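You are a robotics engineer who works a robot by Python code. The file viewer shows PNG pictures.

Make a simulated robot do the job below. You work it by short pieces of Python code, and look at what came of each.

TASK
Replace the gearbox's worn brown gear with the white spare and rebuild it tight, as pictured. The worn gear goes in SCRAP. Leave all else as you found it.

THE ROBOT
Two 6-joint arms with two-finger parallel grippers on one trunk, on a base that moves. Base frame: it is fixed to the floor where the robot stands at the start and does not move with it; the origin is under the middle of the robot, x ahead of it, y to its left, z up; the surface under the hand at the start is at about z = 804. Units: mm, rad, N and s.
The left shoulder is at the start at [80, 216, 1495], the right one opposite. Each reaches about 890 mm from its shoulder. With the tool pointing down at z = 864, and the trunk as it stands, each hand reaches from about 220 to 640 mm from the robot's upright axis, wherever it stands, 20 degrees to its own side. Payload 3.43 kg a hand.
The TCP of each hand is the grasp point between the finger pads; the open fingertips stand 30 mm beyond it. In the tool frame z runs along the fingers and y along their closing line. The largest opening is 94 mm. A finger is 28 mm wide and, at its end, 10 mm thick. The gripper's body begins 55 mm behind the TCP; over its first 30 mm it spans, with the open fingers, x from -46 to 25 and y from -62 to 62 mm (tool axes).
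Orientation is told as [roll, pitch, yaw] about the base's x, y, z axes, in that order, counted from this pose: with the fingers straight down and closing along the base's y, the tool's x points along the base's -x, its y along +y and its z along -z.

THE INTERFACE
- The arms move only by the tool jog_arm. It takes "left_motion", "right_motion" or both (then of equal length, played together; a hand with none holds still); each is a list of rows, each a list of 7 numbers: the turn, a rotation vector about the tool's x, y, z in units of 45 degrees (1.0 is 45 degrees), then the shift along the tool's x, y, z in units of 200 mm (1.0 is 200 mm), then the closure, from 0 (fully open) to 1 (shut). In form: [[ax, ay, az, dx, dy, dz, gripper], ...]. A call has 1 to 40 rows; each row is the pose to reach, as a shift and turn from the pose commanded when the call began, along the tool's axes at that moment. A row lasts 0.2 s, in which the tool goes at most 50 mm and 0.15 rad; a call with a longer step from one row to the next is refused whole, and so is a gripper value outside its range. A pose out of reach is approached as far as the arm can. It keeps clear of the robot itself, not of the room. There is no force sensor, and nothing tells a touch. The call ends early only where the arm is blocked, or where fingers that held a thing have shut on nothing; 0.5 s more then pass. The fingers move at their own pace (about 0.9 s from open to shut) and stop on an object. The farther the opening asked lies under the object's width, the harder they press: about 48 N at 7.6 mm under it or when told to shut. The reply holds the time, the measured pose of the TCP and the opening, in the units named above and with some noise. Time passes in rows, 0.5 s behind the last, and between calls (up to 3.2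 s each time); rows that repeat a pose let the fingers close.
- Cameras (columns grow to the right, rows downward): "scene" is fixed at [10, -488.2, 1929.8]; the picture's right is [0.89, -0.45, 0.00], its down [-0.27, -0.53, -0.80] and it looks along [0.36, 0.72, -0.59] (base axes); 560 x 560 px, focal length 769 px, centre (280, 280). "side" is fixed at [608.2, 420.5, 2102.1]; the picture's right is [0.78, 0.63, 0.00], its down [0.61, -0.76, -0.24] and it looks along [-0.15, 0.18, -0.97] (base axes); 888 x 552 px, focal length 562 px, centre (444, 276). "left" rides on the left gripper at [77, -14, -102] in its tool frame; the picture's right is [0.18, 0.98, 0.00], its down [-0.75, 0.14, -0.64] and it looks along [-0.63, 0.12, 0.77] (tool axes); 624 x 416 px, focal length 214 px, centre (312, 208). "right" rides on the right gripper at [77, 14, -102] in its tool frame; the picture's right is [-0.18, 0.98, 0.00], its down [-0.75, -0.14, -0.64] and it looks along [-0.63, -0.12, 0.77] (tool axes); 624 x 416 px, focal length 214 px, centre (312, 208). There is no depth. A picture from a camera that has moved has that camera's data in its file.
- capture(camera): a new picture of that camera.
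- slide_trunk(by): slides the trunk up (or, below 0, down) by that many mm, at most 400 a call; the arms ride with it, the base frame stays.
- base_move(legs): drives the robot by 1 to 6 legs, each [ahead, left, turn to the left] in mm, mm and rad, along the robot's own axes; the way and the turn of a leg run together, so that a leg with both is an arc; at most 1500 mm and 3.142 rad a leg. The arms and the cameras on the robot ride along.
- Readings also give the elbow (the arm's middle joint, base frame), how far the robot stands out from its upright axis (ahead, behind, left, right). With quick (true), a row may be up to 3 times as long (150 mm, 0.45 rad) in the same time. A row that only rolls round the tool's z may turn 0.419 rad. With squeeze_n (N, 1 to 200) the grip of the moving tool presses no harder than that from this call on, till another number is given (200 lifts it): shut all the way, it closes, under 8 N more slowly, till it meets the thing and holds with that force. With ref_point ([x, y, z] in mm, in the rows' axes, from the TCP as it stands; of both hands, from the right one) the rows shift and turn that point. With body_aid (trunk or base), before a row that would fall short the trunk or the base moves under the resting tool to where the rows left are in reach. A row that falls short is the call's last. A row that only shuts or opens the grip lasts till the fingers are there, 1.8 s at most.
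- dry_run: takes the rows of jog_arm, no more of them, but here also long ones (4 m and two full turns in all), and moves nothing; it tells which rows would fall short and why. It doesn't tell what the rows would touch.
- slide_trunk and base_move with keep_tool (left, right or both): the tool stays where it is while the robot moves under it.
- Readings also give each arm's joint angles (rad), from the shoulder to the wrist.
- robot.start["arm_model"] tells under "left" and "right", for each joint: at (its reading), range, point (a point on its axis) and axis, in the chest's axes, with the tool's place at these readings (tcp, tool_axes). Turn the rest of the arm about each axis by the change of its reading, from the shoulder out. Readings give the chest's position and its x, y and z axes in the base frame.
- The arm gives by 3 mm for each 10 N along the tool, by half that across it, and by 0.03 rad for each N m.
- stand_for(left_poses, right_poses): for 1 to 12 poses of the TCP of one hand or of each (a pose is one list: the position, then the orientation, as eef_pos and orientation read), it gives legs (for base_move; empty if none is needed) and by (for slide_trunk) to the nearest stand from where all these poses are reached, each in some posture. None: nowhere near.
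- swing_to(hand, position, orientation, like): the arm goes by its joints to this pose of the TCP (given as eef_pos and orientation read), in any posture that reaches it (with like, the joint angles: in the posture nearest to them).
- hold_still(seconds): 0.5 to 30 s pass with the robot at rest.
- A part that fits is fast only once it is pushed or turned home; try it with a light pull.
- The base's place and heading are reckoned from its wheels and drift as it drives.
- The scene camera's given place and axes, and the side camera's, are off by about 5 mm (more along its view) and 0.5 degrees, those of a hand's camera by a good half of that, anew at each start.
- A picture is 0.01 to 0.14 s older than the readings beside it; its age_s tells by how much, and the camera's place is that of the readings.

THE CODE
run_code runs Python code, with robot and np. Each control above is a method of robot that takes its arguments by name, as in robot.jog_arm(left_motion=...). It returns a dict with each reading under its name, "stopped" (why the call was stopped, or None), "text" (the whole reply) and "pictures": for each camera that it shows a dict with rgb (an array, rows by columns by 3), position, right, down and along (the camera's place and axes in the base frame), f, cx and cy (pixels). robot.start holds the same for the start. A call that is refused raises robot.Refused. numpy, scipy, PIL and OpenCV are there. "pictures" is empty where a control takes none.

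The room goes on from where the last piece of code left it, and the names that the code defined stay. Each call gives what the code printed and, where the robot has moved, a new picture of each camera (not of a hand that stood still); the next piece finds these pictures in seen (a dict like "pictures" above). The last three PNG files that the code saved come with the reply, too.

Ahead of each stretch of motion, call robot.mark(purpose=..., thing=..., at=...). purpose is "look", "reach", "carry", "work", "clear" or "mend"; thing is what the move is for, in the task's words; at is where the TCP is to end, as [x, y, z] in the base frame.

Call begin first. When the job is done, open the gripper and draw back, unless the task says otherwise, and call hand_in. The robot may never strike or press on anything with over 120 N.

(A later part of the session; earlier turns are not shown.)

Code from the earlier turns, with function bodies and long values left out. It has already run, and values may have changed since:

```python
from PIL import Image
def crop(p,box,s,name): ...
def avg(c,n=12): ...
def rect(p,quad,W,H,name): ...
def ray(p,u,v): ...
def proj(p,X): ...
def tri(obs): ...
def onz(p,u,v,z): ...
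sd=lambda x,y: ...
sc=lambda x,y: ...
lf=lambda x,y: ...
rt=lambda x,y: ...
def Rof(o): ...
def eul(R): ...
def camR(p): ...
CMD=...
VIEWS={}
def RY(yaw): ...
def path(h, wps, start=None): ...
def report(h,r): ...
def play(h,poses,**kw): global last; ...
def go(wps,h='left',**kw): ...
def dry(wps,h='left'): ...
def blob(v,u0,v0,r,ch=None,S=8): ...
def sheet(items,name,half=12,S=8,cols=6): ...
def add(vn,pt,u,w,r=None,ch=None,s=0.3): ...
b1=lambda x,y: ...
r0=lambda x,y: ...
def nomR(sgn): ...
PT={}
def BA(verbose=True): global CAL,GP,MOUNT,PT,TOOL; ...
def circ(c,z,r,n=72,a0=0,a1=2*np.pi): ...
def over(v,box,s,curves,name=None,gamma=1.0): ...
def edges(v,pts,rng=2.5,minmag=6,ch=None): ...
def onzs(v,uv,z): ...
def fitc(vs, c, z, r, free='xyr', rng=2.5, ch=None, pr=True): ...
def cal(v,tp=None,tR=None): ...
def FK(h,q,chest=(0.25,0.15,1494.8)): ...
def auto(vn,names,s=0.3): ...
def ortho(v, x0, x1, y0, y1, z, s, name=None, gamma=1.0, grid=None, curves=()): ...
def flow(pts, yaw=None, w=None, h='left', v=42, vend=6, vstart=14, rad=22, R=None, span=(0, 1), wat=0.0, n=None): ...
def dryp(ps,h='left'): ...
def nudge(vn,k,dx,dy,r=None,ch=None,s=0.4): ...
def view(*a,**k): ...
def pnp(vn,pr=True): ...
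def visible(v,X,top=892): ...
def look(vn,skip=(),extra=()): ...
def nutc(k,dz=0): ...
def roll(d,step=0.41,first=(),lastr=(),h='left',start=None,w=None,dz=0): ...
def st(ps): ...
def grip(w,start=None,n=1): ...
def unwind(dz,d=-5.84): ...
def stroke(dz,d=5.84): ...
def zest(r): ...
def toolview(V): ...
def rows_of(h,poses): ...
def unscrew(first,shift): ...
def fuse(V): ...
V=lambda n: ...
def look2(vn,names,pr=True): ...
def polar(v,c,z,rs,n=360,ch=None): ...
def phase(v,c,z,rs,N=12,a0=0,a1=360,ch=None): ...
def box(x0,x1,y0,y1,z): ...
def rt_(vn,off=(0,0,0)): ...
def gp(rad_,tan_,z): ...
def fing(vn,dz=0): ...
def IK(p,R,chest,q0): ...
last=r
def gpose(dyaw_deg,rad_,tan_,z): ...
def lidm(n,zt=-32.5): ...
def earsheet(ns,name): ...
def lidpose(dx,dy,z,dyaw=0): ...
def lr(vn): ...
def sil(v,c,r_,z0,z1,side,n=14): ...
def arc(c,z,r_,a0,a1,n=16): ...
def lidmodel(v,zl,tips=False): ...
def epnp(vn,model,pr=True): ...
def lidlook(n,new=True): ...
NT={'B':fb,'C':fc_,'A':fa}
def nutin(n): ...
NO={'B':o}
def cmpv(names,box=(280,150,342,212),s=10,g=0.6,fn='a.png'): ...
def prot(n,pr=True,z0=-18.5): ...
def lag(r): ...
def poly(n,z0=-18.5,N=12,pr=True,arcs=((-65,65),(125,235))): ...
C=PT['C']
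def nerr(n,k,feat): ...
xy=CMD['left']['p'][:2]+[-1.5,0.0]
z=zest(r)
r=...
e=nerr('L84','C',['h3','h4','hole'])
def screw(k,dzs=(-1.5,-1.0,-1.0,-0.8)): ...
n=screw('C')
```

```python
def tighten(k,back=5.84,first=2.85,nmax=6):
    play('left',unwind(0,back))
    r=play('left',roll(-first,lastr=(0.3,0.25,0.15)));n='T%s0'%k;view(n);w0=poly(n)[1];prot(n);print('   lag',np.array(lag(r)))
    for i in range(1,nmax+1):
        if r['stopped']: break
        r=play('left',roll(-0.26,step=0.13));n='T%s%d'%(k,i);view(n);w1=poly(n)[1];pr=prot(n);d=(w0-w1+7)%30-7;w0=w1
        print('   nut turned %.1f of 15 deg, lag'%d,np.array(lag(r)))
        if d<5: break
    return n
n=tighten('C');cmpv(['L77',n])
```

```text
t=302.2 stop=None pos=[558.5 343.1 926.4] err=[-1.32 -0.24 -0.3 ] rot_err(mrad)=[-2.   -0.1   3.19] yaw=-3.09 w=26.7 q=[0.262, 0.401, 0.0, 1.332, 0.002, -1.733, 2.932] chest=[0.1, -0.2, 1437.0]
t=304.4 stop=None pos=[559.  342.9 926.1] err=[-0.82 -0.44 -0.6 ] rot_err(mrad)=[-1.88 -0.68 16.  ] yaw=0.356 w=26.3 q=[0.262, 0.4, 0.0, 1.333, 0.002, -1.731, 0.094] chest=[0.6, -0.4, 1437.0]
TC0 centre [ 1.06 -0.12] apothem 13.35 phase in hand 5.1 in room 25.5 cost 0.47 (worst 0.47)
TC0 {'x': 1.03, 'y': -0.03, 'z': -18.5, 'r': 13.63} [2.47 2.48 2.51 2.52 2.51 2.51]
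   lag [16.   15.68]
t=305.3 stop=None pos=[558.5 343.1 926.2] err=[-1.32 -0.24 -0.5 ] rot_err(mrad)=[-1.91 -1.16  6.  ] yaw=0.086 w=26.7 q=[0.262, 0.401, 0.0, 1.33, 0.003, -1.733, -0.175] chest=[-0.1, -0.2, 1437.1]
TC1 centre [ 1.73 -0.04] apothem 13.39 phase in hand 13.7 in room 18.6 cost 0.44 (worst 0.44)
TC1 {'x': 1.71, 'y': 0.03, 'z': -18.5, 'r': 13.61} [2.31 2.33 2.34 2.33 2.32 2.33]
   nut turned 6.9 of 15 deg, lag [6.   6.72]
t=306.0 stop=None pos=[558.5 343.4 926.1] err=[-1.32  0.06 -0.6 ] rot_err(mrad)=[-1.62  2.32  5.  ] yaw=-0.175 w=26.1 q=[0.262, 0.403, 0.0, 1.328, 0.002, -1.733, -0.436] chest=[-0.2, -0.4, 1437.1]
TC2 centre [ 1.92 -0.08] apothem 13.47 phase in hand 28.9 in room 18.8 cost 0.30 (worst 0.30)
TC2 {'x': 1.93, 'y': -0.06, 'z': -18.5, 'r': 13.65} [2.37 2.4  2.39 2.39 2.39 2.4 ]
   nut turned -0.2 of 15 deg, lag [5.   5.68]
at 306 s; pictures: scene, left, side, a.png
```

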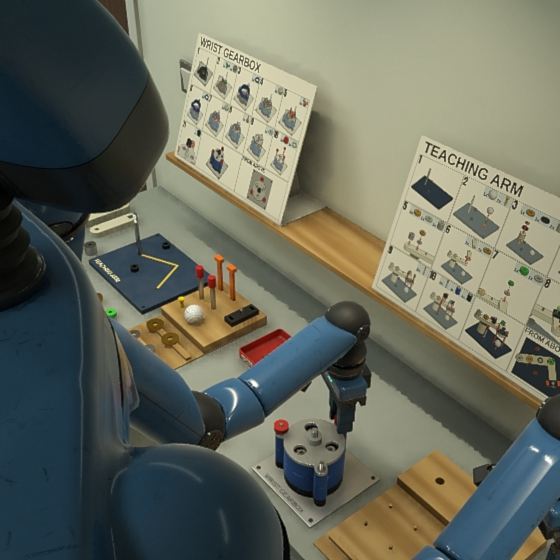

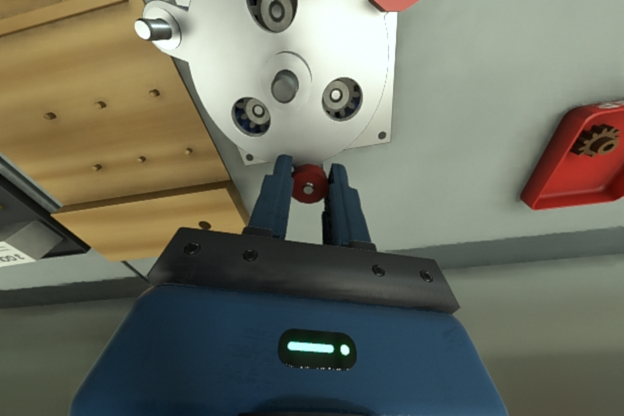

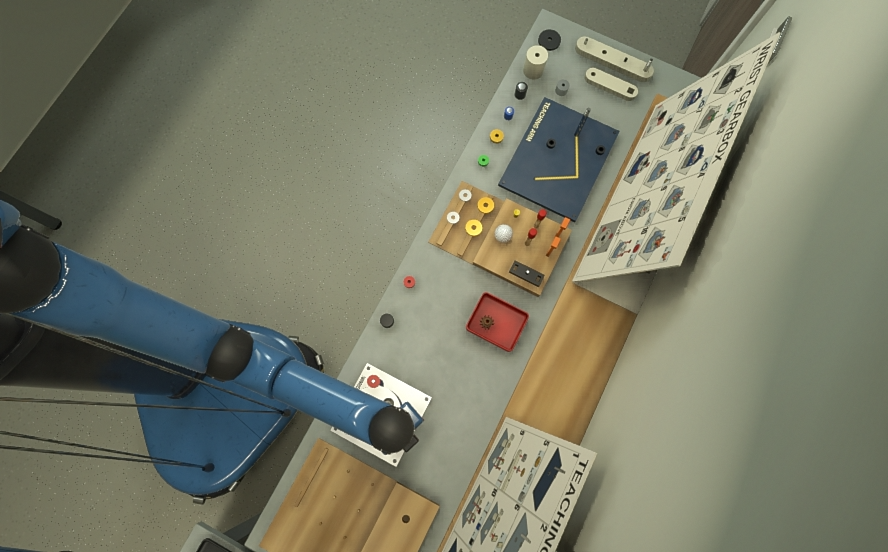

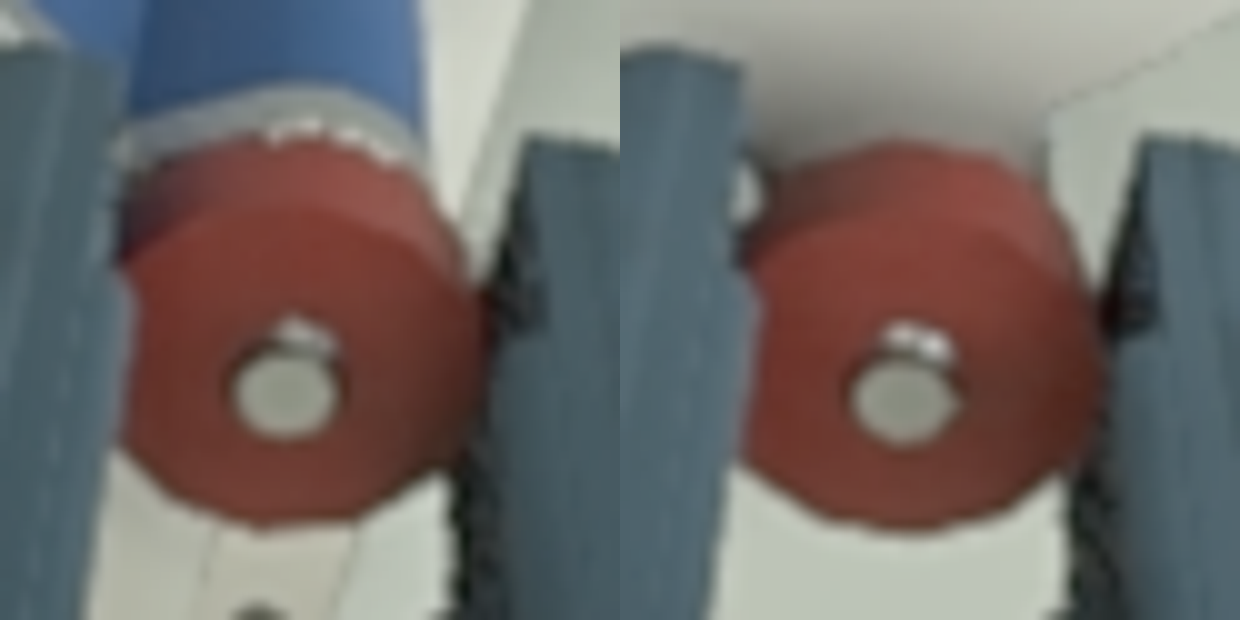

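```python
N=np.array([NT['A']['x'],NT['A']['y']]);c=CMD['left']['p'];yA=np.deg2rad(77.6)
robot.mark(purpose='clear',thing='red nut',at=c.tolist())
play('left',grip(38))
view('L85');poly('L85');prot('L85')
robot.mark(purpose='reach',thing='red nut',at=[*N,831.7])
ps=flow([[c[0],c[1],964],[470,470,964],[*N,890],[*N,831.7]],yaw=yA,span=(20,-22),rad=40,vend=5)
print(np.array([[*p[0],eul(p[1])[2]] for p in ps]))
play('left',ps)
look2('L86',[]);o=nutin('L86');poly('L86');cmpv(['L85','L86'])
```

```text
t=306.7 stop=None pos=[559.4 343.4 924.3] err=[-0.42  0.06 -2.4 ] rot_err(mrad)=[-3.76  1.7   1.  ] yaw=-0.179 w=37.9 q=[0.262, 0.403, 0.0, 1.325, 0.002, -1.731, -0.442] chest=[0.7, -0.1, 1434.4]
L85 centre [ 1.84 -0.02] apothem 13.54 phase in hand 0.0 in room 19.8 cost 0.29 (worst 0.29)
L85 {'x': 1.84, 'y': -0.01, 'z': -18.5, 'r': 13.73} [2.45 2.46 2.47 2.46 2.45 2.46]
[[559.82 343.34 946.71  -0.18]
 [547.71 360.42 964.    -0.05]
 [526.59 390.2  964.     0.09]
 [505.47 419.98 964.     0.24]
 [484.25 449.68 963.37   0.38]
 [462.47 478.24 957.21   0.53]
 [440.65 504.65 944.7    0.67]
 [418.93 530.29 930.42   0.82]
 [397.22 555.93 916.14   0.97]
 [375.5  581.57 901.86   1.11]
 [359.75 600.17 881.45   1.24]
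 [357.47 602.86 857.23   1.34]
 [357.47 602.86 840.49   1.35]
 [357.47 602.86 831.7    1.35]]
t=310.0 stop=None pos=[357.2 602.9 831. ] err=[-0.27  0.04 -0.7 ] rot_err(mrad)=[ 0.21  0.98 -0.38] yaw=1.354 w=37.9 q=[0.951, 0.367, 0.0, 1.086, 0.0, -1.452, 0.403] chest=[0.3, 0.0, 1434.4]
L86 tool [357.18 603.25 831.18] minus cmd [-0.29  0.38 -0.52] rot [-1.06  1.14 -0.11] used [] bad []
  nut in tool [ 0.51 -0.83 18.89]
L86 centre [-0.92 -0.87] apothem 13.34 phase in hand 29.9 in room 17.5 cost 0.29 (worst 0.29)
at 310 s; pictures: scene, left, side, a.png
```

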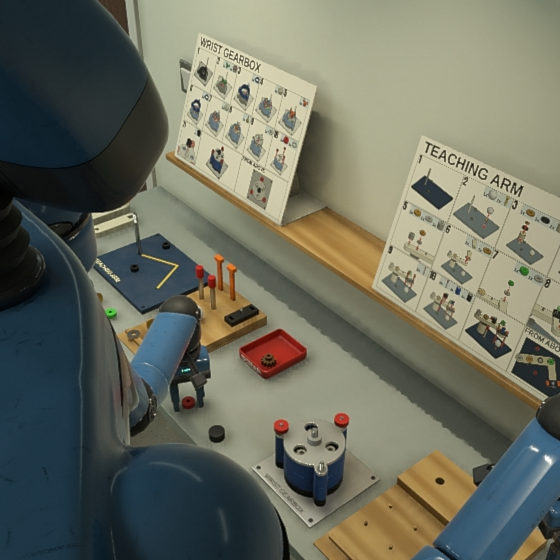

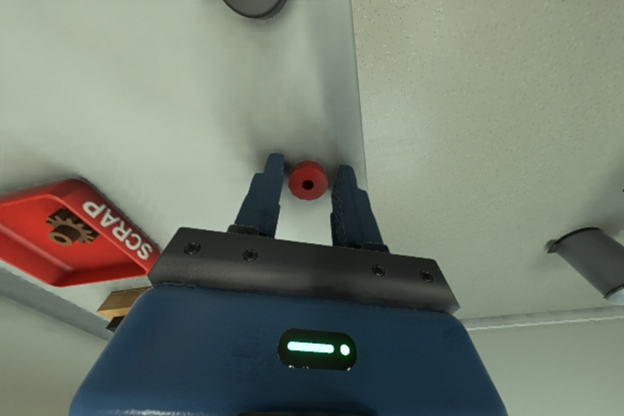

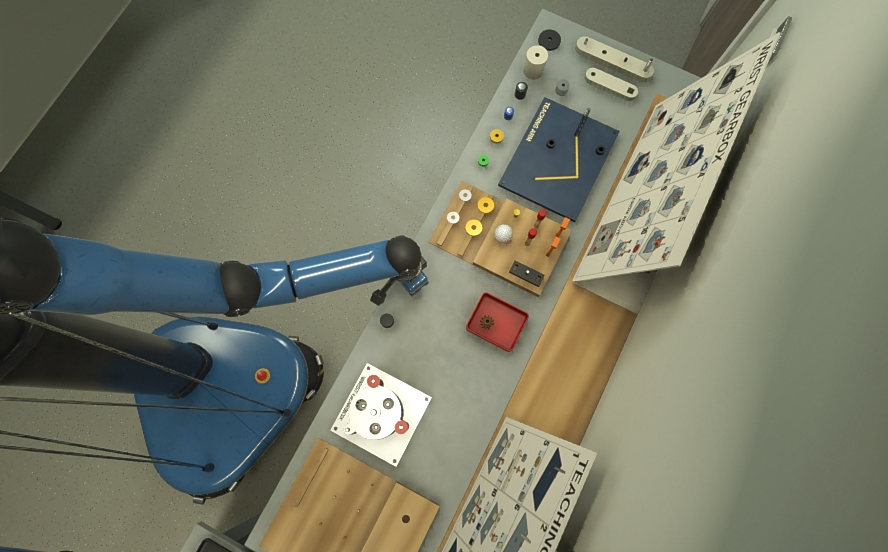

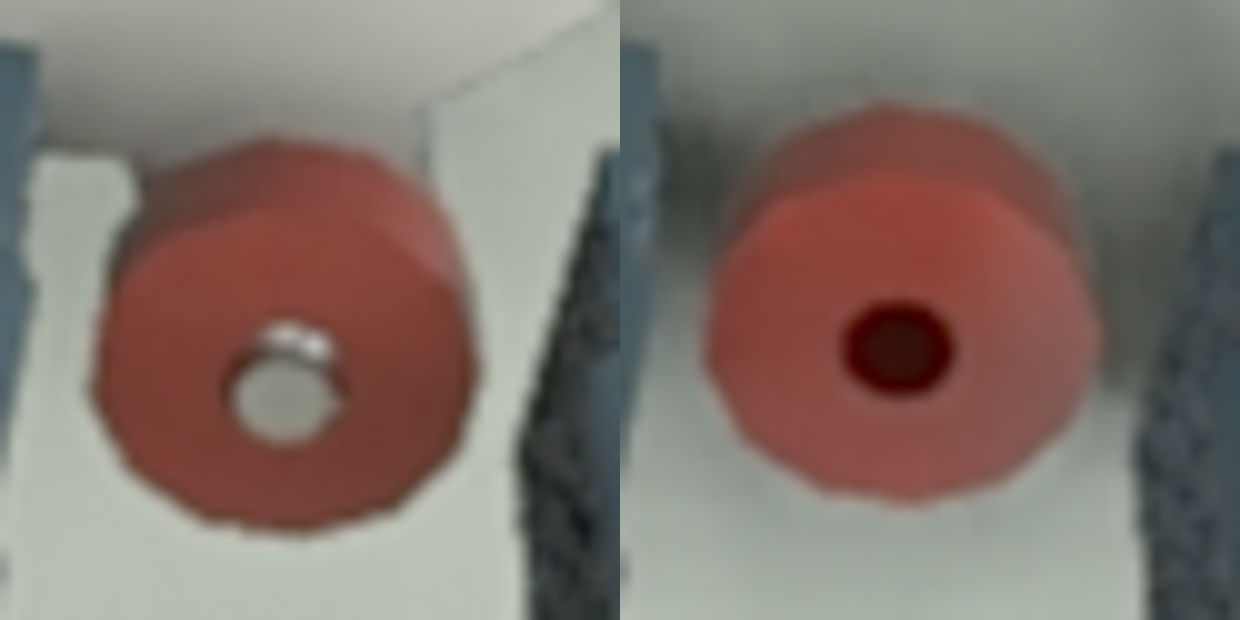

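```python
c=CMD['left'];p=c['p']+c['R']@np.array([0.5,-0.6,0])
play('left',[(p,c['R'],38),(p,c['R'],0)])
look2('L87',[]);NO['A']=nutin('L87')
assert 25<last['left_gripper_width']<27.5 and np.abs(NO['A'][:2]).max()<1.5
A=PT['A'];R=RY(3.065);t=A-R@NO['A']
robot.mark(purpose='carry',thing='red nut',at=[A[0],A[1],930.5])
ps=flow([[p[0],p[1],885],[405,470,966],[t[0],t[1],966],[t[0],t[1],947.5]],yaw=3.065,span=(15,-18),rad=40,vend=4)
print(np.array([[*q[0],eul(q[1])[2]] for q in ps]))
play('left',ps)
e=nerr('L88','A',['h1','h3','C','hole'])
tp,tR=TOOL['L88'];cN=tp+tR@NO['A']
over(CAL['L88'],(250,110,380,240),8,[circ(cN,cN[2],3.95),circ(cN,cN[2],13.5),circ(A,893,8),circ(A,893,4)],'a.png',0.8);
```

```text
t=310.8 stop=None pos=[356.5 602.8 831. ] err=[-1.44  0.55 -0.7 ] rot_err(mrad)=[ 0.21  0.98 -0.38] yaw=1.354 w=26.1 q=[0.949, 0.367, 0.0, 1.089, 0.0, -1.454, 0.405] chest=[0.6, -0.1, 1434.4]
L87 tool [357.13 602.46 831.78] minus cmd [-0.82  0.21  0.08] rot [0.11 0.05 0.04] used [] bad []
  nut in tool [-1.32 -0.04 19.48]
[[357.94 602.25 851.6    1.38]
 [359.68 597.36 881.99   1.51]
 [368.52 572.51 903.21   1.65]
 [378.49 544.51 920.36   1.8 ]
 [388.45 516.51 937.51   1.94]
 [398.59 488.07 953.76   2.09]
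 [409.69 457.24 963.65   2.23]
 [421.37 425.12 966.     2.38]
 [433.14 392.89 966.     2.52]
 [444.9  360.65 966.     2.67]
 [456.66 328.41 966.     2.81]
 [467.38 299.03 966.     2.94]
 [475.42 276.99 965.97   3.04]
 [478.14 269.54 955.19   3.07]
 [478.14 269.54 947.5    3.07]]
t=314.3 stop=None pos=[476.2 272.3 947.5] err=[-1.94  2.76  0.  ] rot_err(mrad)=[ 2.99 -0.23 -3.  ] yaw=3.062 w=26.1 q=[0.138, 0.143, 0.0, 1.765, -0.002, -1.906, 2.923] chest=[0.6, -0.1, 1434.4]
L88 tool [478.05 271.22 947.36] minus cmd [-0.09  1.68 -0.14] rot [ 2.4  -0.86 -3.09] used ['h1', 'C'] bad ['h3']
  nut bottom minus tip [-0.06  1.77  2.93]
at 314 s; pictures: scene, left, side, a.png
```

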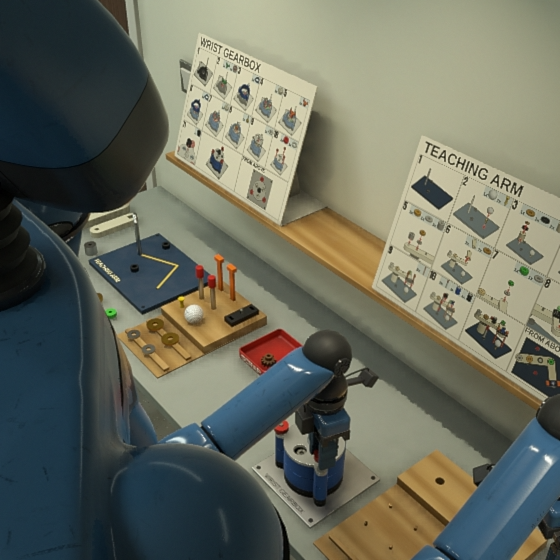

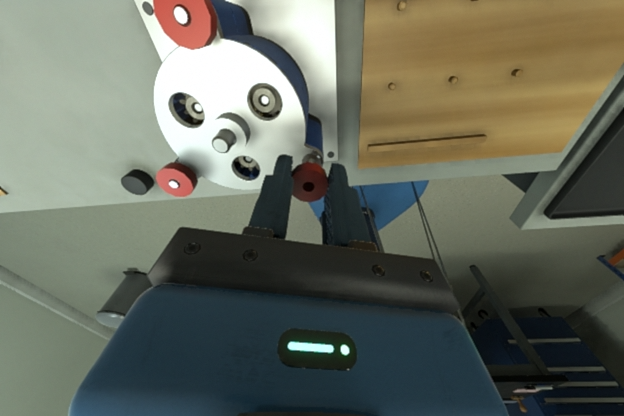

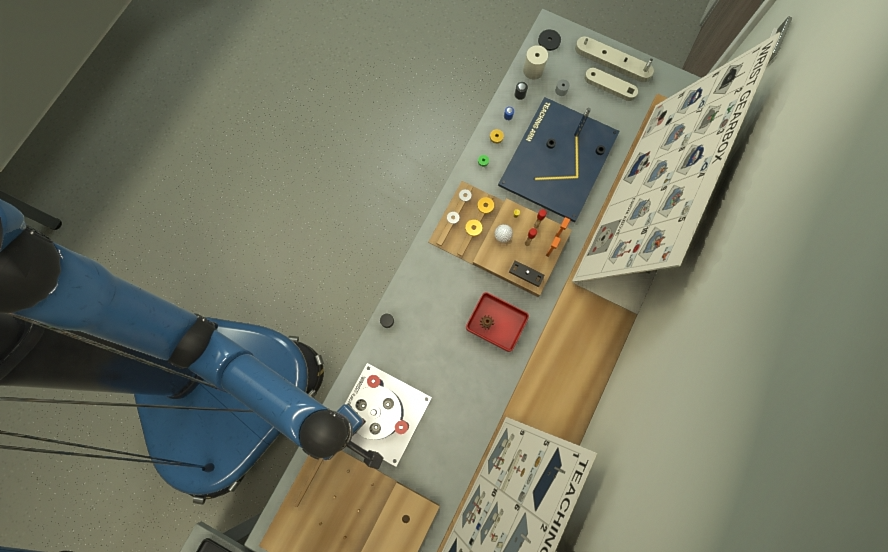

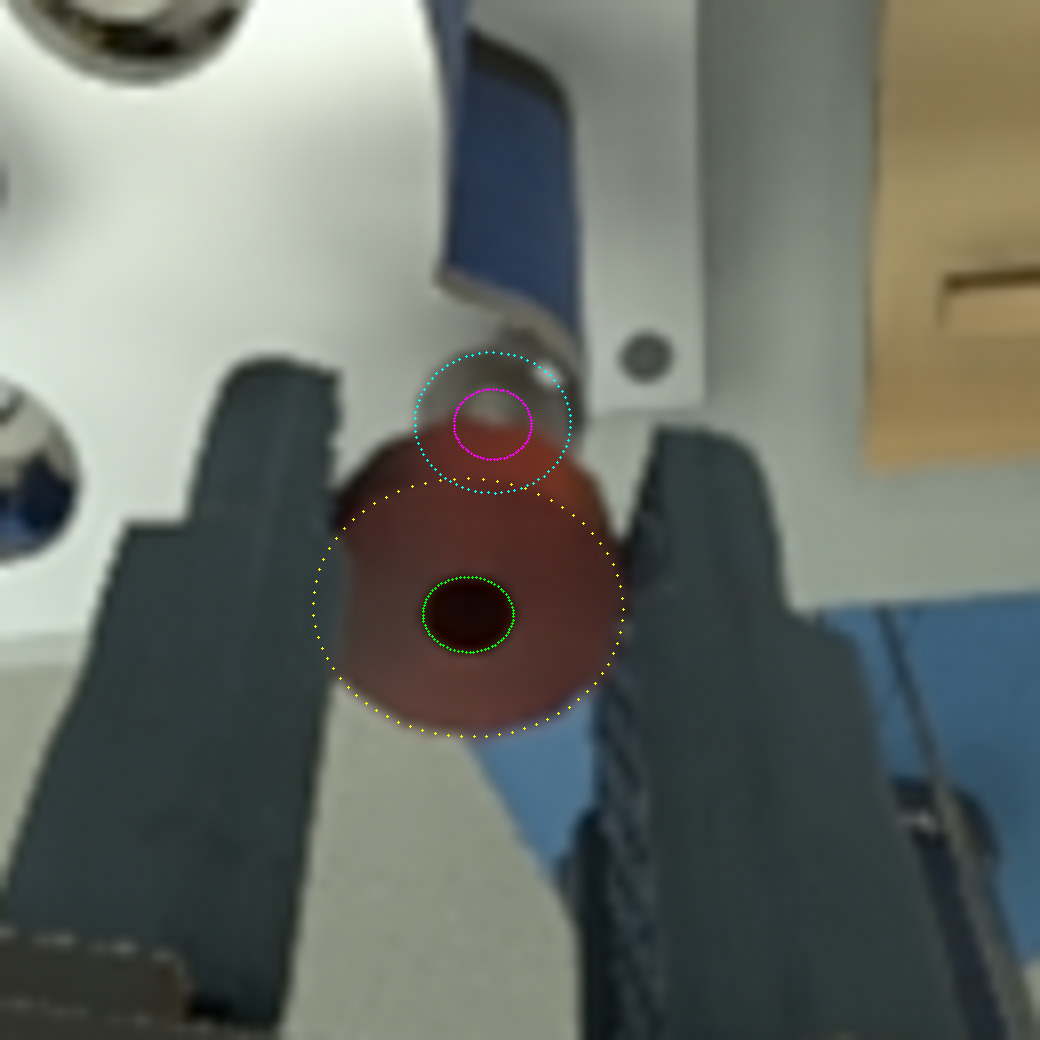

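```python
aim=np.array([-0.55,-0.2]);FA=['h1','C','B']
xy=CMD['left']['p'][:2]-0.9*(e[:2]-aim)
r=go([dict(p=[*xy,945.3],n=1)])
e=nerr('L89','A',FA)
assert np.linalg.norm(e[:2]-aim)<1.2
xy=xy-0.7*(e[:2]-aim)
r=go([dict(p=[*xy,944.5],n=1),dict(p=[*xy,940.5],v=2.)])
z=zest(r);print('z',z,z-940.5)
if z-940.5<1.2:
    r=go([dict(p=[*((xy+A[:2]+[0.8,0])/2),931],v=3.2)]);print('z',zest(r))
e=nerr('L90','A',FA);cmpv(['L84','L90'])
```

```text
t=314.8 stop=None pos=[477.5 269.2 944.8] err=[-0.2   1.43 -0.5 ] rot_err(mrad)=[ 2.83 -2.23 -3.  ] yaw=3.062 w=26.1 q=[0.133, 0.141, 0.0, 1.761, -0.002, -1.899, 2.929] chest=[0.7, -0.2, 1434.4]
L89 tool [477.57 268.94 944.87] minus cmd [-0.13  1.17 -0.43] rot [ 2.39 -2.   -3.4 ] used ['h1', 'C', 'B'] bad []
  nut bottom minus tip [-0.5  -0.51  0.44]
t=315.7 stop=None pos=[476.6 268.4 940.5] err=[-1.06  0.41  0.  ] rot_err(mrad)=[ 4.83 -2.38 -2.99] yaw=3.062 w=26.1 q=[0.131, 0.138, 0.0, 1.751, -0.003, -1.883, 2.929] chest=[1.0, 0.1, 1434.4]
z 939.7822644199973 -0.7177355800026817
t=316.7 stop=None pos=[477.8 269.7 932.2] err=[0.16 0.86 1.2 ] rot_err(mrad)=[ 1.53 -6.14 -2.99] yaw=3.062 w=26.1 q=[0.136, 0.134, 0.0, 1.728, 0.0, -1.857, 2.925] chest=[0.1, -0.4, 1434.0]
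z 931.675208372323
L90 tool [477.68 269.72 931.9 ] minus cmd [0.04 0.88 0.9 ] rot [ 2.33 -6.66 -3.35] used ['h1', 'C', 'B'] bad []
  nut bottom minus tip [ -0.23   0.26 -12.53]
at 317 s; pictures: scene, left, side, a.png
```

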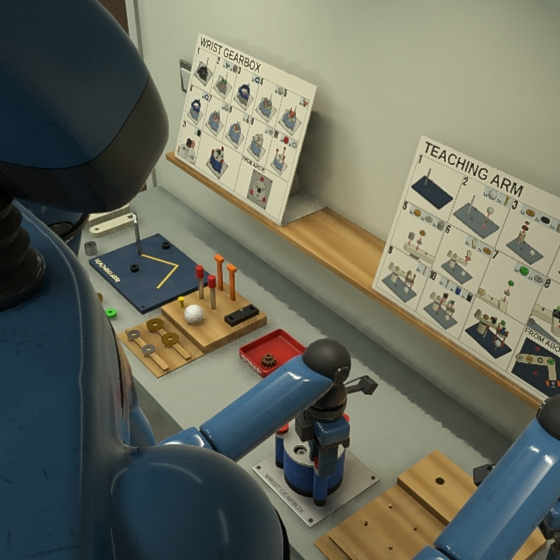

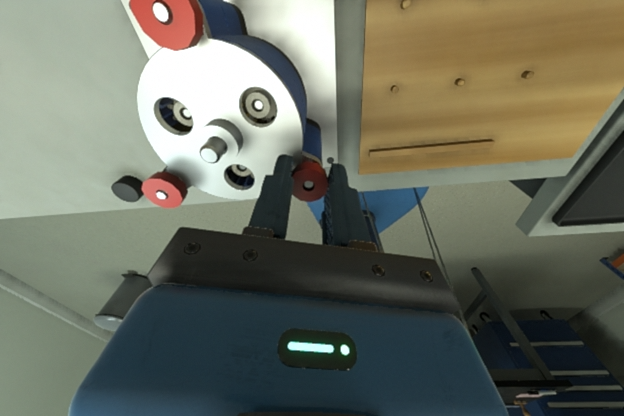

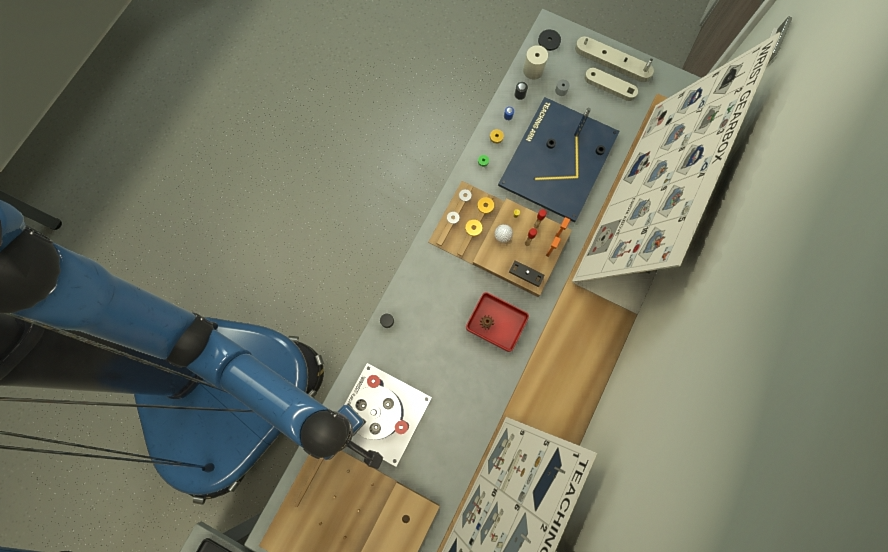

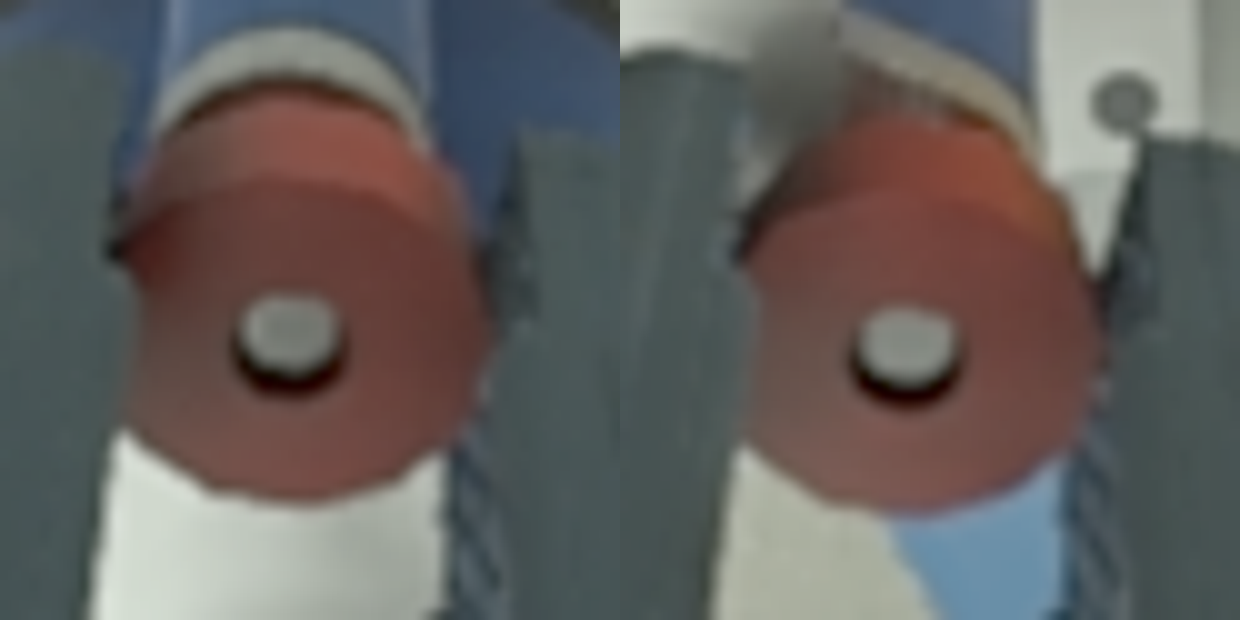

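```python
robot.mark(purpose='work',thing='red nut',at=[A[0],A[1],926.5])
_stroke=stroke
def stroke(dz,d=5.84):
    return [(np.array([A[0]+0.1,A[1]-0.2,p[2]]),R,w) for p,R,w in _stroke(dz,d)]
n=screw('A');stroke=_stroke;poly(n);cmpv(['NA1',n])
```

```text
t=320.1 stop=None pos=[476.6 269.9 931.2] err=[-0.33  0.41  1.7 ] rot_err(mrad)=[ 1.07 -2.8  -1.  ] yaw=-2.776 w=26.1 q=[0.136, 0.133, 0.0, 1.728, 0.0, -1.855, -2.911] chest=[1.0, -0.1, 1436.1]
NA1 {'x': 0.21, 'y': -0.14, 'z': -18.5, 'r': 13.4} [-1.6  -1.6  -1.6  -1.6   1.62  1.63]
   z 931.6 lag [-1.  -0.2]
t=324.8 stop=None pos=[476.2 270.  929.2] err=[-0.73  0.51 -0.3 ] rot_err(mrad)=[4.06 0.7  2.  ] yaw=3.067 w=26.1 q=[0.134, 0.129, 0.0, 1.724, -0.003, -1.854, 2.932] chest=[0.7, 0.2, 1436.2]
t=328.3 stop=None pos=[475.4 269.4 929. ] err=[-1.53 -0.09  0.5 ] rot_err(mrad)=[-0.93 -0.36 -1.  ] yaw=-2.776 w=26.0 q=[0.138, 0.129, 0.0, 1.719, 0.003, -1.848, -2.911] chest=[0.7, -0.3, 1436.1]
NA2 {'x': 0.06, 'y': 0.03, 'z': -18.5, 'r': 13.57} [-0.57 -0.57 -0.57 -0.58 -0.57  1.76]
   z 928.2 lag [-1.    1.18]
t=332.8 stop=None pos=[475.3 269.8 928.7] err=[-1.63  0.31  0.2 ] rot_err(mrad)=[2.22 2.84 6.  ] yaw=3.071 w=26.5 q=[0.134, 0.131, 0.0, 1.717, -0.002, -1.852, 2.936] chest=[0.5, 0.4, 1434.7]
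t=336.2 stop=None pos=[476.1 270.8 927. ] err=[-0.83  1.31 -0.5 ] rot_err(mrad)=[-6.46  2.87  1.01] yaw=-2.774 w=26.0 q=[0.138, 0.131, 0.0, 1.714, 0.003, -1.848, -2.909] chest=[1.0, -0.0, 1434.7]
NA3 {'x': 0.56, 'y': 0.1, 'z': -18.5, 'r': 13.61} [0.54 0.54 0.54 0.55 0.54 0.54]
   z 926.3 lag [1.01 3.18]
t=340.8 stop=None pos=[475.4 268.8 927.6] err=[-1.53 -0.69  0.1 ] rot_err(mrad)=[-1.07 -0.92  2.  ] yaw=3.067 w=26.5 q=[0.136, 0.129, 0.0, 1.717, 0.002, -1.848, 2.93] chest=[0.8, 0.3, 1434.8]
t=344.3 stop=None pos=[474.8 269.9 926.6] err=[-2.13  0.41 -0.1 ] rot_err(mrad)=[ 0.79  3.52 -0.  ] yaw=-2.775 w=26.5 q=[0.134, 0.133, 0.0, 1.71, 0.002, -1.847, -2.909] chest=[0.1, 0.3, 1434.7]
NA4 {'x': -0.15, 'y': 0.08, 'z': -18.5, 'r': 13.52} [1.71 1.7  1.71 1.71 1.71 1.71]
   z 925.6 lag [-0.   -0.35]
NA4 centre [-0.17 -0.  ] apothem 13.38 phase in hand 21.9 in room 12.9 cost 0.72 (worst 0.72)
at 344 s; pictures: scene, left, side, a.png
```

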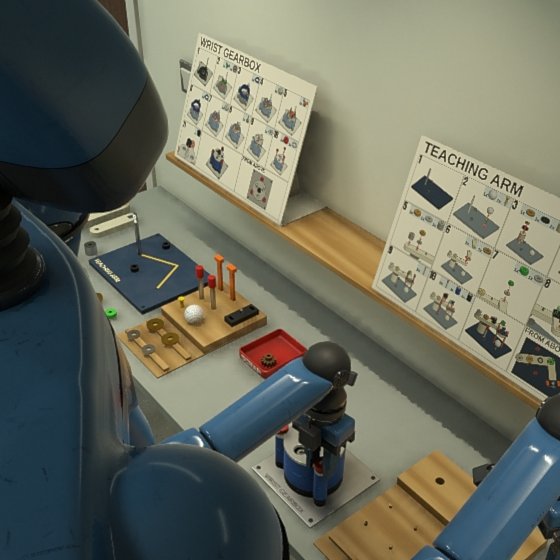

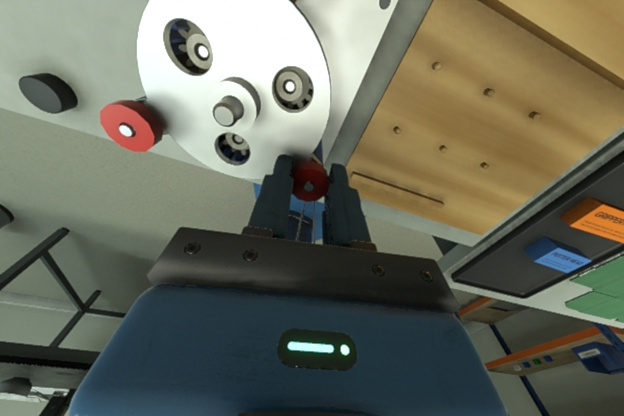

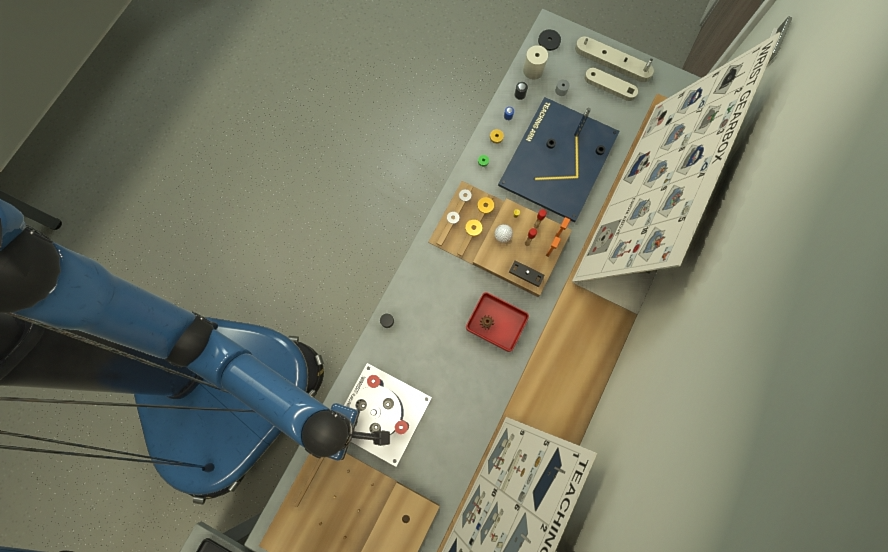

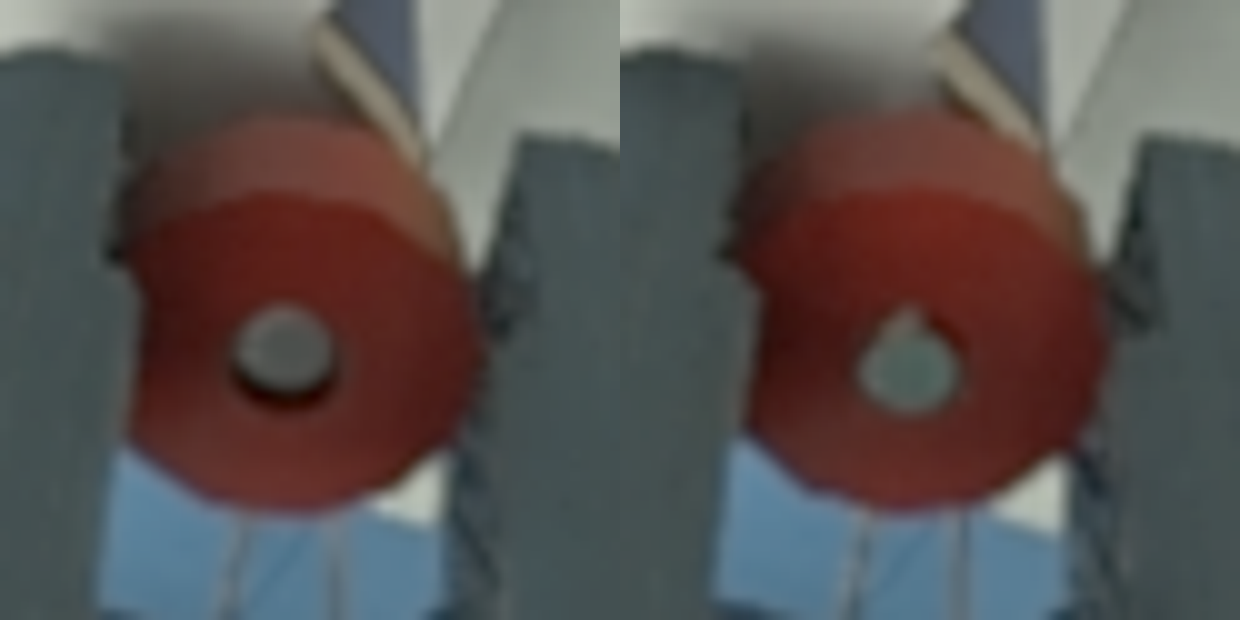

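```python
n=tighten('A');cmpv(['TC2',n])
# the knob, from the pictures already taken
for vn in ['L79','L80','L70']:
    fitc([(CAL[vn],0,360)] if vn!='L70' else [(CAL[vn],-20,200)],[376.5,499.5],813,15.7,'xyr',4)
KN=fitc([(CAL['L79'],0,360),(CAL['L80'],0,360),(CAL['L70'],-20,200),(CAL['L71'],0,360),(CAL['L84'],60,240)],[376.5,499.5],813,15.7,'xyzr',3)
over(CAL['L79'],(250,45,350,145),9,[circ([KN['x'],KN['y']],KN['z'],KN['r']),circ([KN['x'],KN['y']],797,KN['r'])],'b.png',0.6)
Image.fromarray(np.hstack([over(VIEWS[k],(270,130,350,230),5,[],None,0.6) for k in ['L2','L3','L4']])).save('c.png')
```

```text
t=348.8 stop=None pos=[475.  269.1 926.3] err=[-1.93 -0.39 -0.4 ] rot_err(mrad)=[-2.84  2.22  2.  ] yaw=3.067 w=26.7 q=[0.136, 0.129, 0.0, 1.714, 0.002, -1.847, 2.93] chest=[0.4, 0.2, 1434.7]
t=351.0 stop=None pos=[475.4 268.7 925.9] err=[-1.53 -0.79 -0.8 ] rot_err(mrad)=[-0.98 -0.22 12.  ] yaw=0.227 w=25.9 q=[0.138, 0.127, 0.0, 1.716, 0.003, -1.843, 0.091] chest=[0.9, -1.0, 1435.5]
TA0 centre [ 1.72 -0.06] apothem 13.43 phase in hand 2.9 in room 15.9 cost 0.33 (worst 0.33)
TA0 {'x': 1.75, 'y': -0.07, 'z': -18.5, 'r': 13.62} [2.25 2.26 2.26 2.26 2.27 2.27]
   lag [12.   13.09]
t=351.7 stop=None pos=[475.3 269.  925.9] err=[-1.63 -0.49 -0.8 ] rot_err(mrad)=[-3.    0.12 13.  ] yaw=-0.032 w=27.0 q=[0.138, 0.129, 0.0, 1.712, 0.003, -1.843, -0.169] chest=[0.5, 0.9, 1436.2]
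TA1 centre [1.98 0.  ] apothem 13.43 phase in hand 12.4 in room 10.6 cost 0.45 (worst 0.45)
TA1 {'x': 1.99, 'y': 0.12, 'z': -18.5, 'r': 13.64} [2.3  2.33 2.33 2.34 2.32 2.33]
   nut turned 5.4 of 15 deg, lag [13.   13.29]
t=352.4 stop=None pos=[475.4 269.3 926.1] err=[-1.53 -0.19 -0.6 ] rot_err(mrad)=[-0.72  4.41  8.  ] yaw=-0.297 w=26.2 q=[0.134, 0.129, 0.0, 1.714, 0.0, -1.847, -0.433] chest=[-0.3, 0.3, 1434.7]
TA2 centre [ 1.75 -0.04] apothem 13.52 phase in hand 28.6 in room 11.6 cost 0.53 (worst 0.53)
TA2 {'x': 1.77, 'y': -0.02, 'z': -18.5, 'r': 13.68} [-3.12  2.22  2.23  2.23  2.22  2.23]
   nut turned -1.0 of 15 deg, lag [8.  6.2]
{'x': 376.07, 'y': 499.82, 'z': 813.0, 'r': 16.1} n 88 mad px 0.09
{'x': 375.48, 'y': 500.43, 'z': 813.0, 'r': 16.17} n 87 mad px 0.09
{'x': 374.42, 'y': 500.72, 'z': 813.0, 'r': 15.55} n 54 mad px 0.13
{'x': 375.93, 'y': 499.94, 'z': 814.99, 'r': 15.43} n 293 mad px 0.20
at 352 s; pictures: scene, left, side, a.png, b.png, c.png
```

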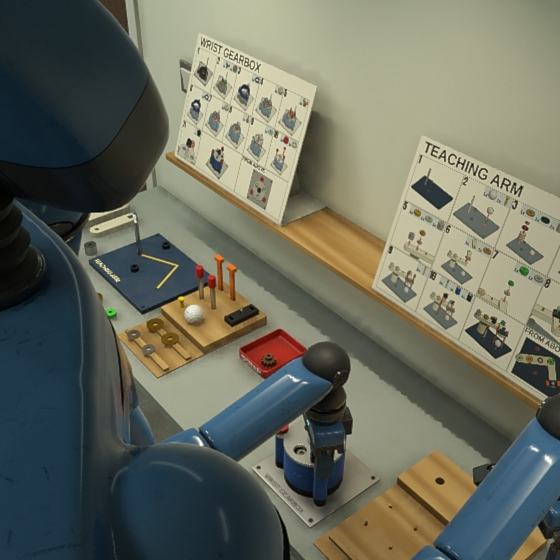

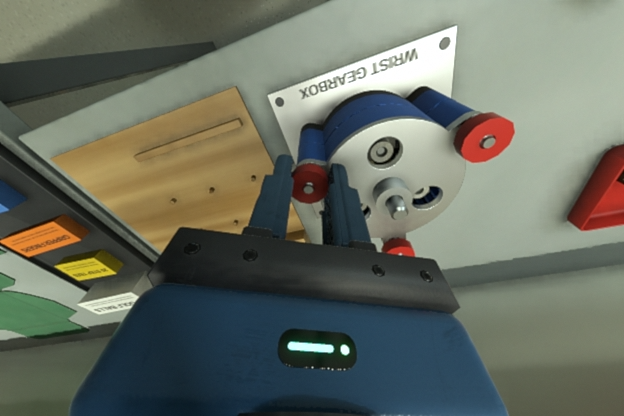

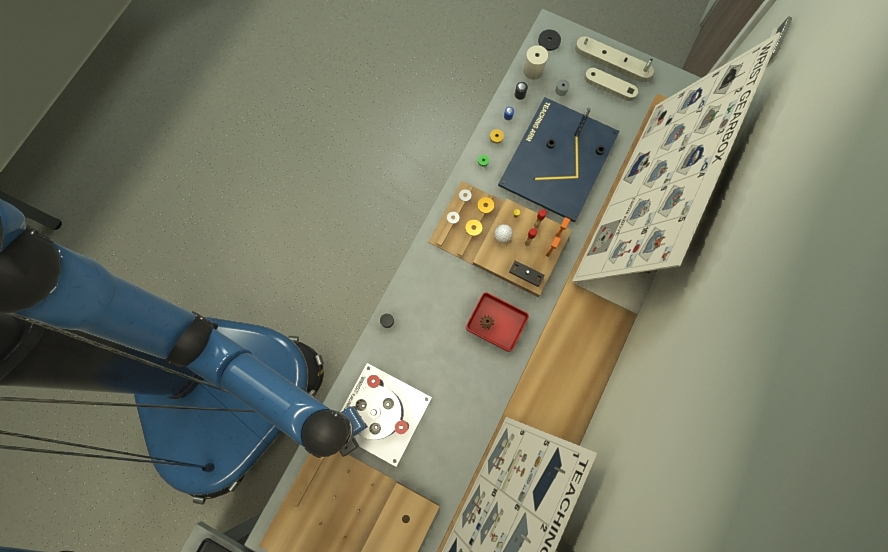

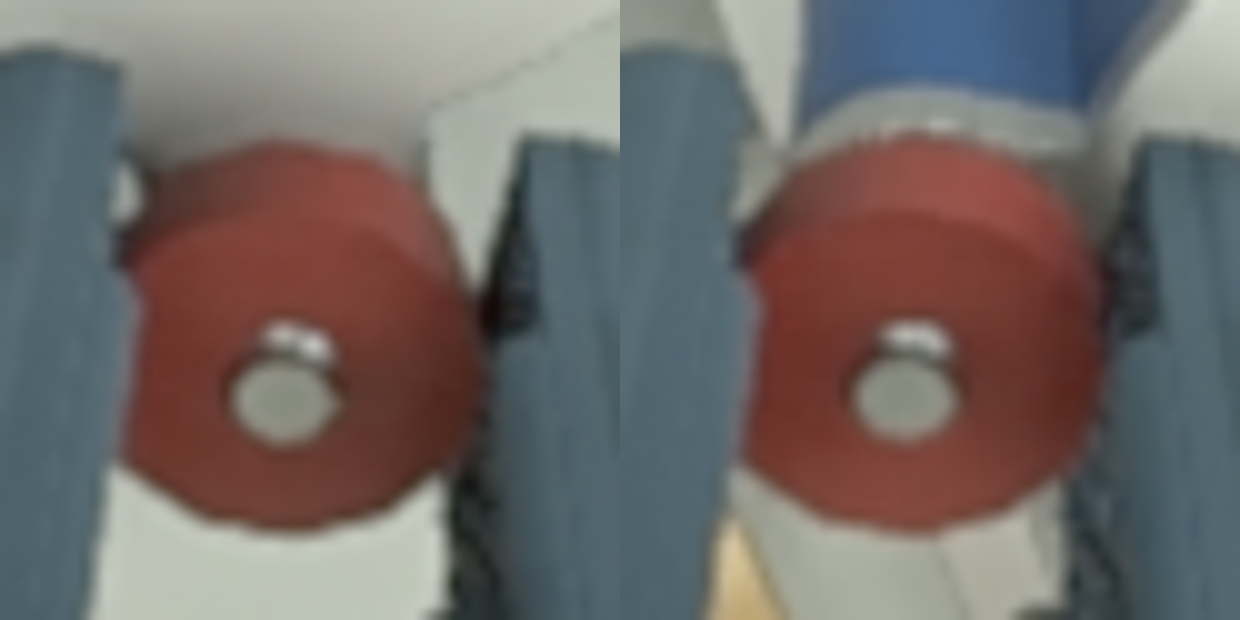

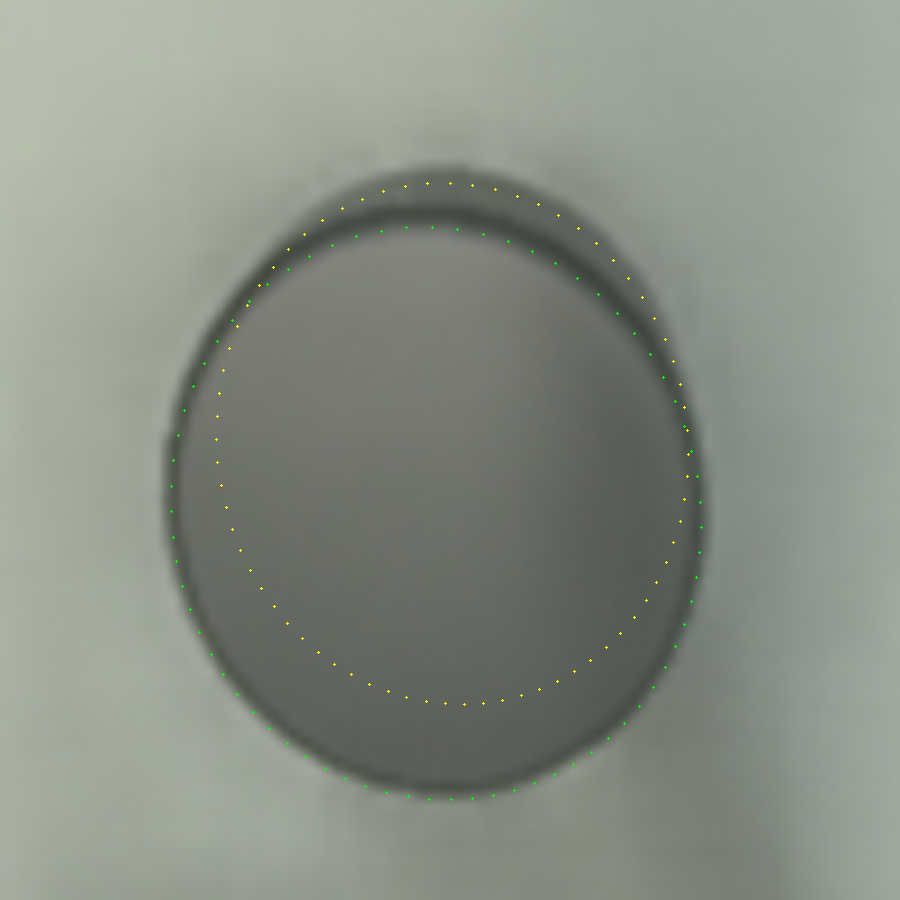

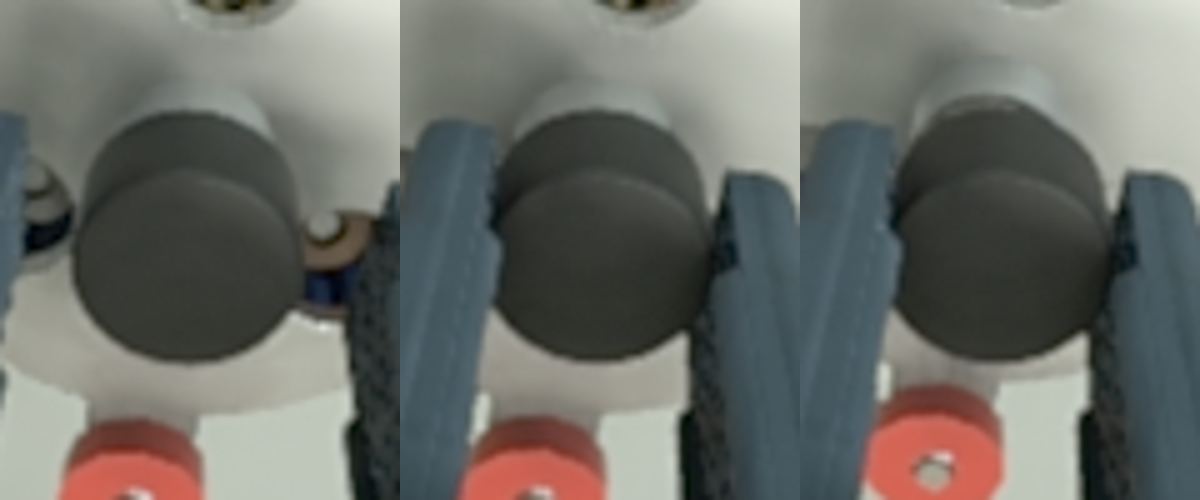

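```python
c=CMD['left']['p'];N=np.array([376.2,499.7])
robot.mark(purpose='clear',thing='red nut',at=c.tolist())
play('left',grip(44))
view('L91');poly('L91');prot('L91')
robot.mark(purpose='reach',thing='gearbox knob',at=[*N,831.7])
ps=flow([[c[0],c[1],966],[418,405,966],[*N,900],[*N,831.7]],yaw=0.2,span=(20,-30),rad=40,vend=5)
print(np.array([[*p[0],eul(p[1])[2]] for p in ps]))
play('left',ps)
look2('L92',['h2'])
KN=fitc([(CAL['L92'],0,360)],[376,499.7],814,15.9,'xyr',3)
over(CAL['L92'],(260,135,360,225),10,[circ([KN['x'],KN['y']],KN['z'],KN['r']),circ([KN['x'],KN['y']],797,KN['r'])],'a.png',0.6)
print([k for k in ['L1','L2','L3','L4','L5','L6','L7'] if k in CAL])
```

```text
t=353.1 stop=None pos=[475.4 268.4 926.8] err=[-1.53 -1.09  0.1 ] rot_err(mrad)=[-1.96  3.76 -1.  ] yaw=-0.306 w=44.2 q=[0.134, 0.129, 0.0, 1.716, 0.0, -1.848, -0.442] chest=[-0.2, -0.3, 1435.6]
L91 centre [0.93 1.35] apothem 13.45 phase in hand 28.9 in room 11.3 cost 0.47 (worst 0.47)
L91 {'x': 0.95, 'y': 1.35, 'z': -18.5, 'r': 13.62} [2.12 2.15 2.14 2.14 2.13 2.14]
[[476.93 269.49 945.7   -0.3 ]
 [470.37 284.56 965.92  -0.26]
 [454.73 320.54 966.    -0.2 ]
 [438.68 357.45 966.    -0.13]
 [422.68 394.18 963.14  -0.07]
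 [407.58 428.6  949.18  -0.  ]
 [393.81 459.8  927.81   0.06]
 [381.55 487.57 905.82   0.12]
 [376.5  499.02 878.67   0.17]
 [376.2  499.7  855.7    0.2 ]
 [376.2  499.7  840.02   0.2 ]
 [376.2  499.7  831.7    0.2 ]]
t=356.0 stop=None pos=[374.4 499.8 830.4] err=[-1.8  0.1 -1.3] rot_err(mrad)=[-1.18  0.78 -2.  ] yaw=0.198 w=44.2 q=[0.77, 0.155, 0.0, 1.382, 0.0, -1.538, -0.571] chest=[-0.1, 0.2, 1436.1]
L92 tool [374.55 499.79 829.69] minus cmd [-1.65  0.09 -2.01] rot [-1.27  0.48 -1.48] used ['h2'] bad []
{'x': 376.16, 'y': 499.48, 'z': 814.0, 'r': 15.51} n 88 mad px 0.14
['L1', 'L2', 'L3', 'L4', 'L5', 'L6', 'L7']
at 356 s; pictures: scene, left, side, a.png
```

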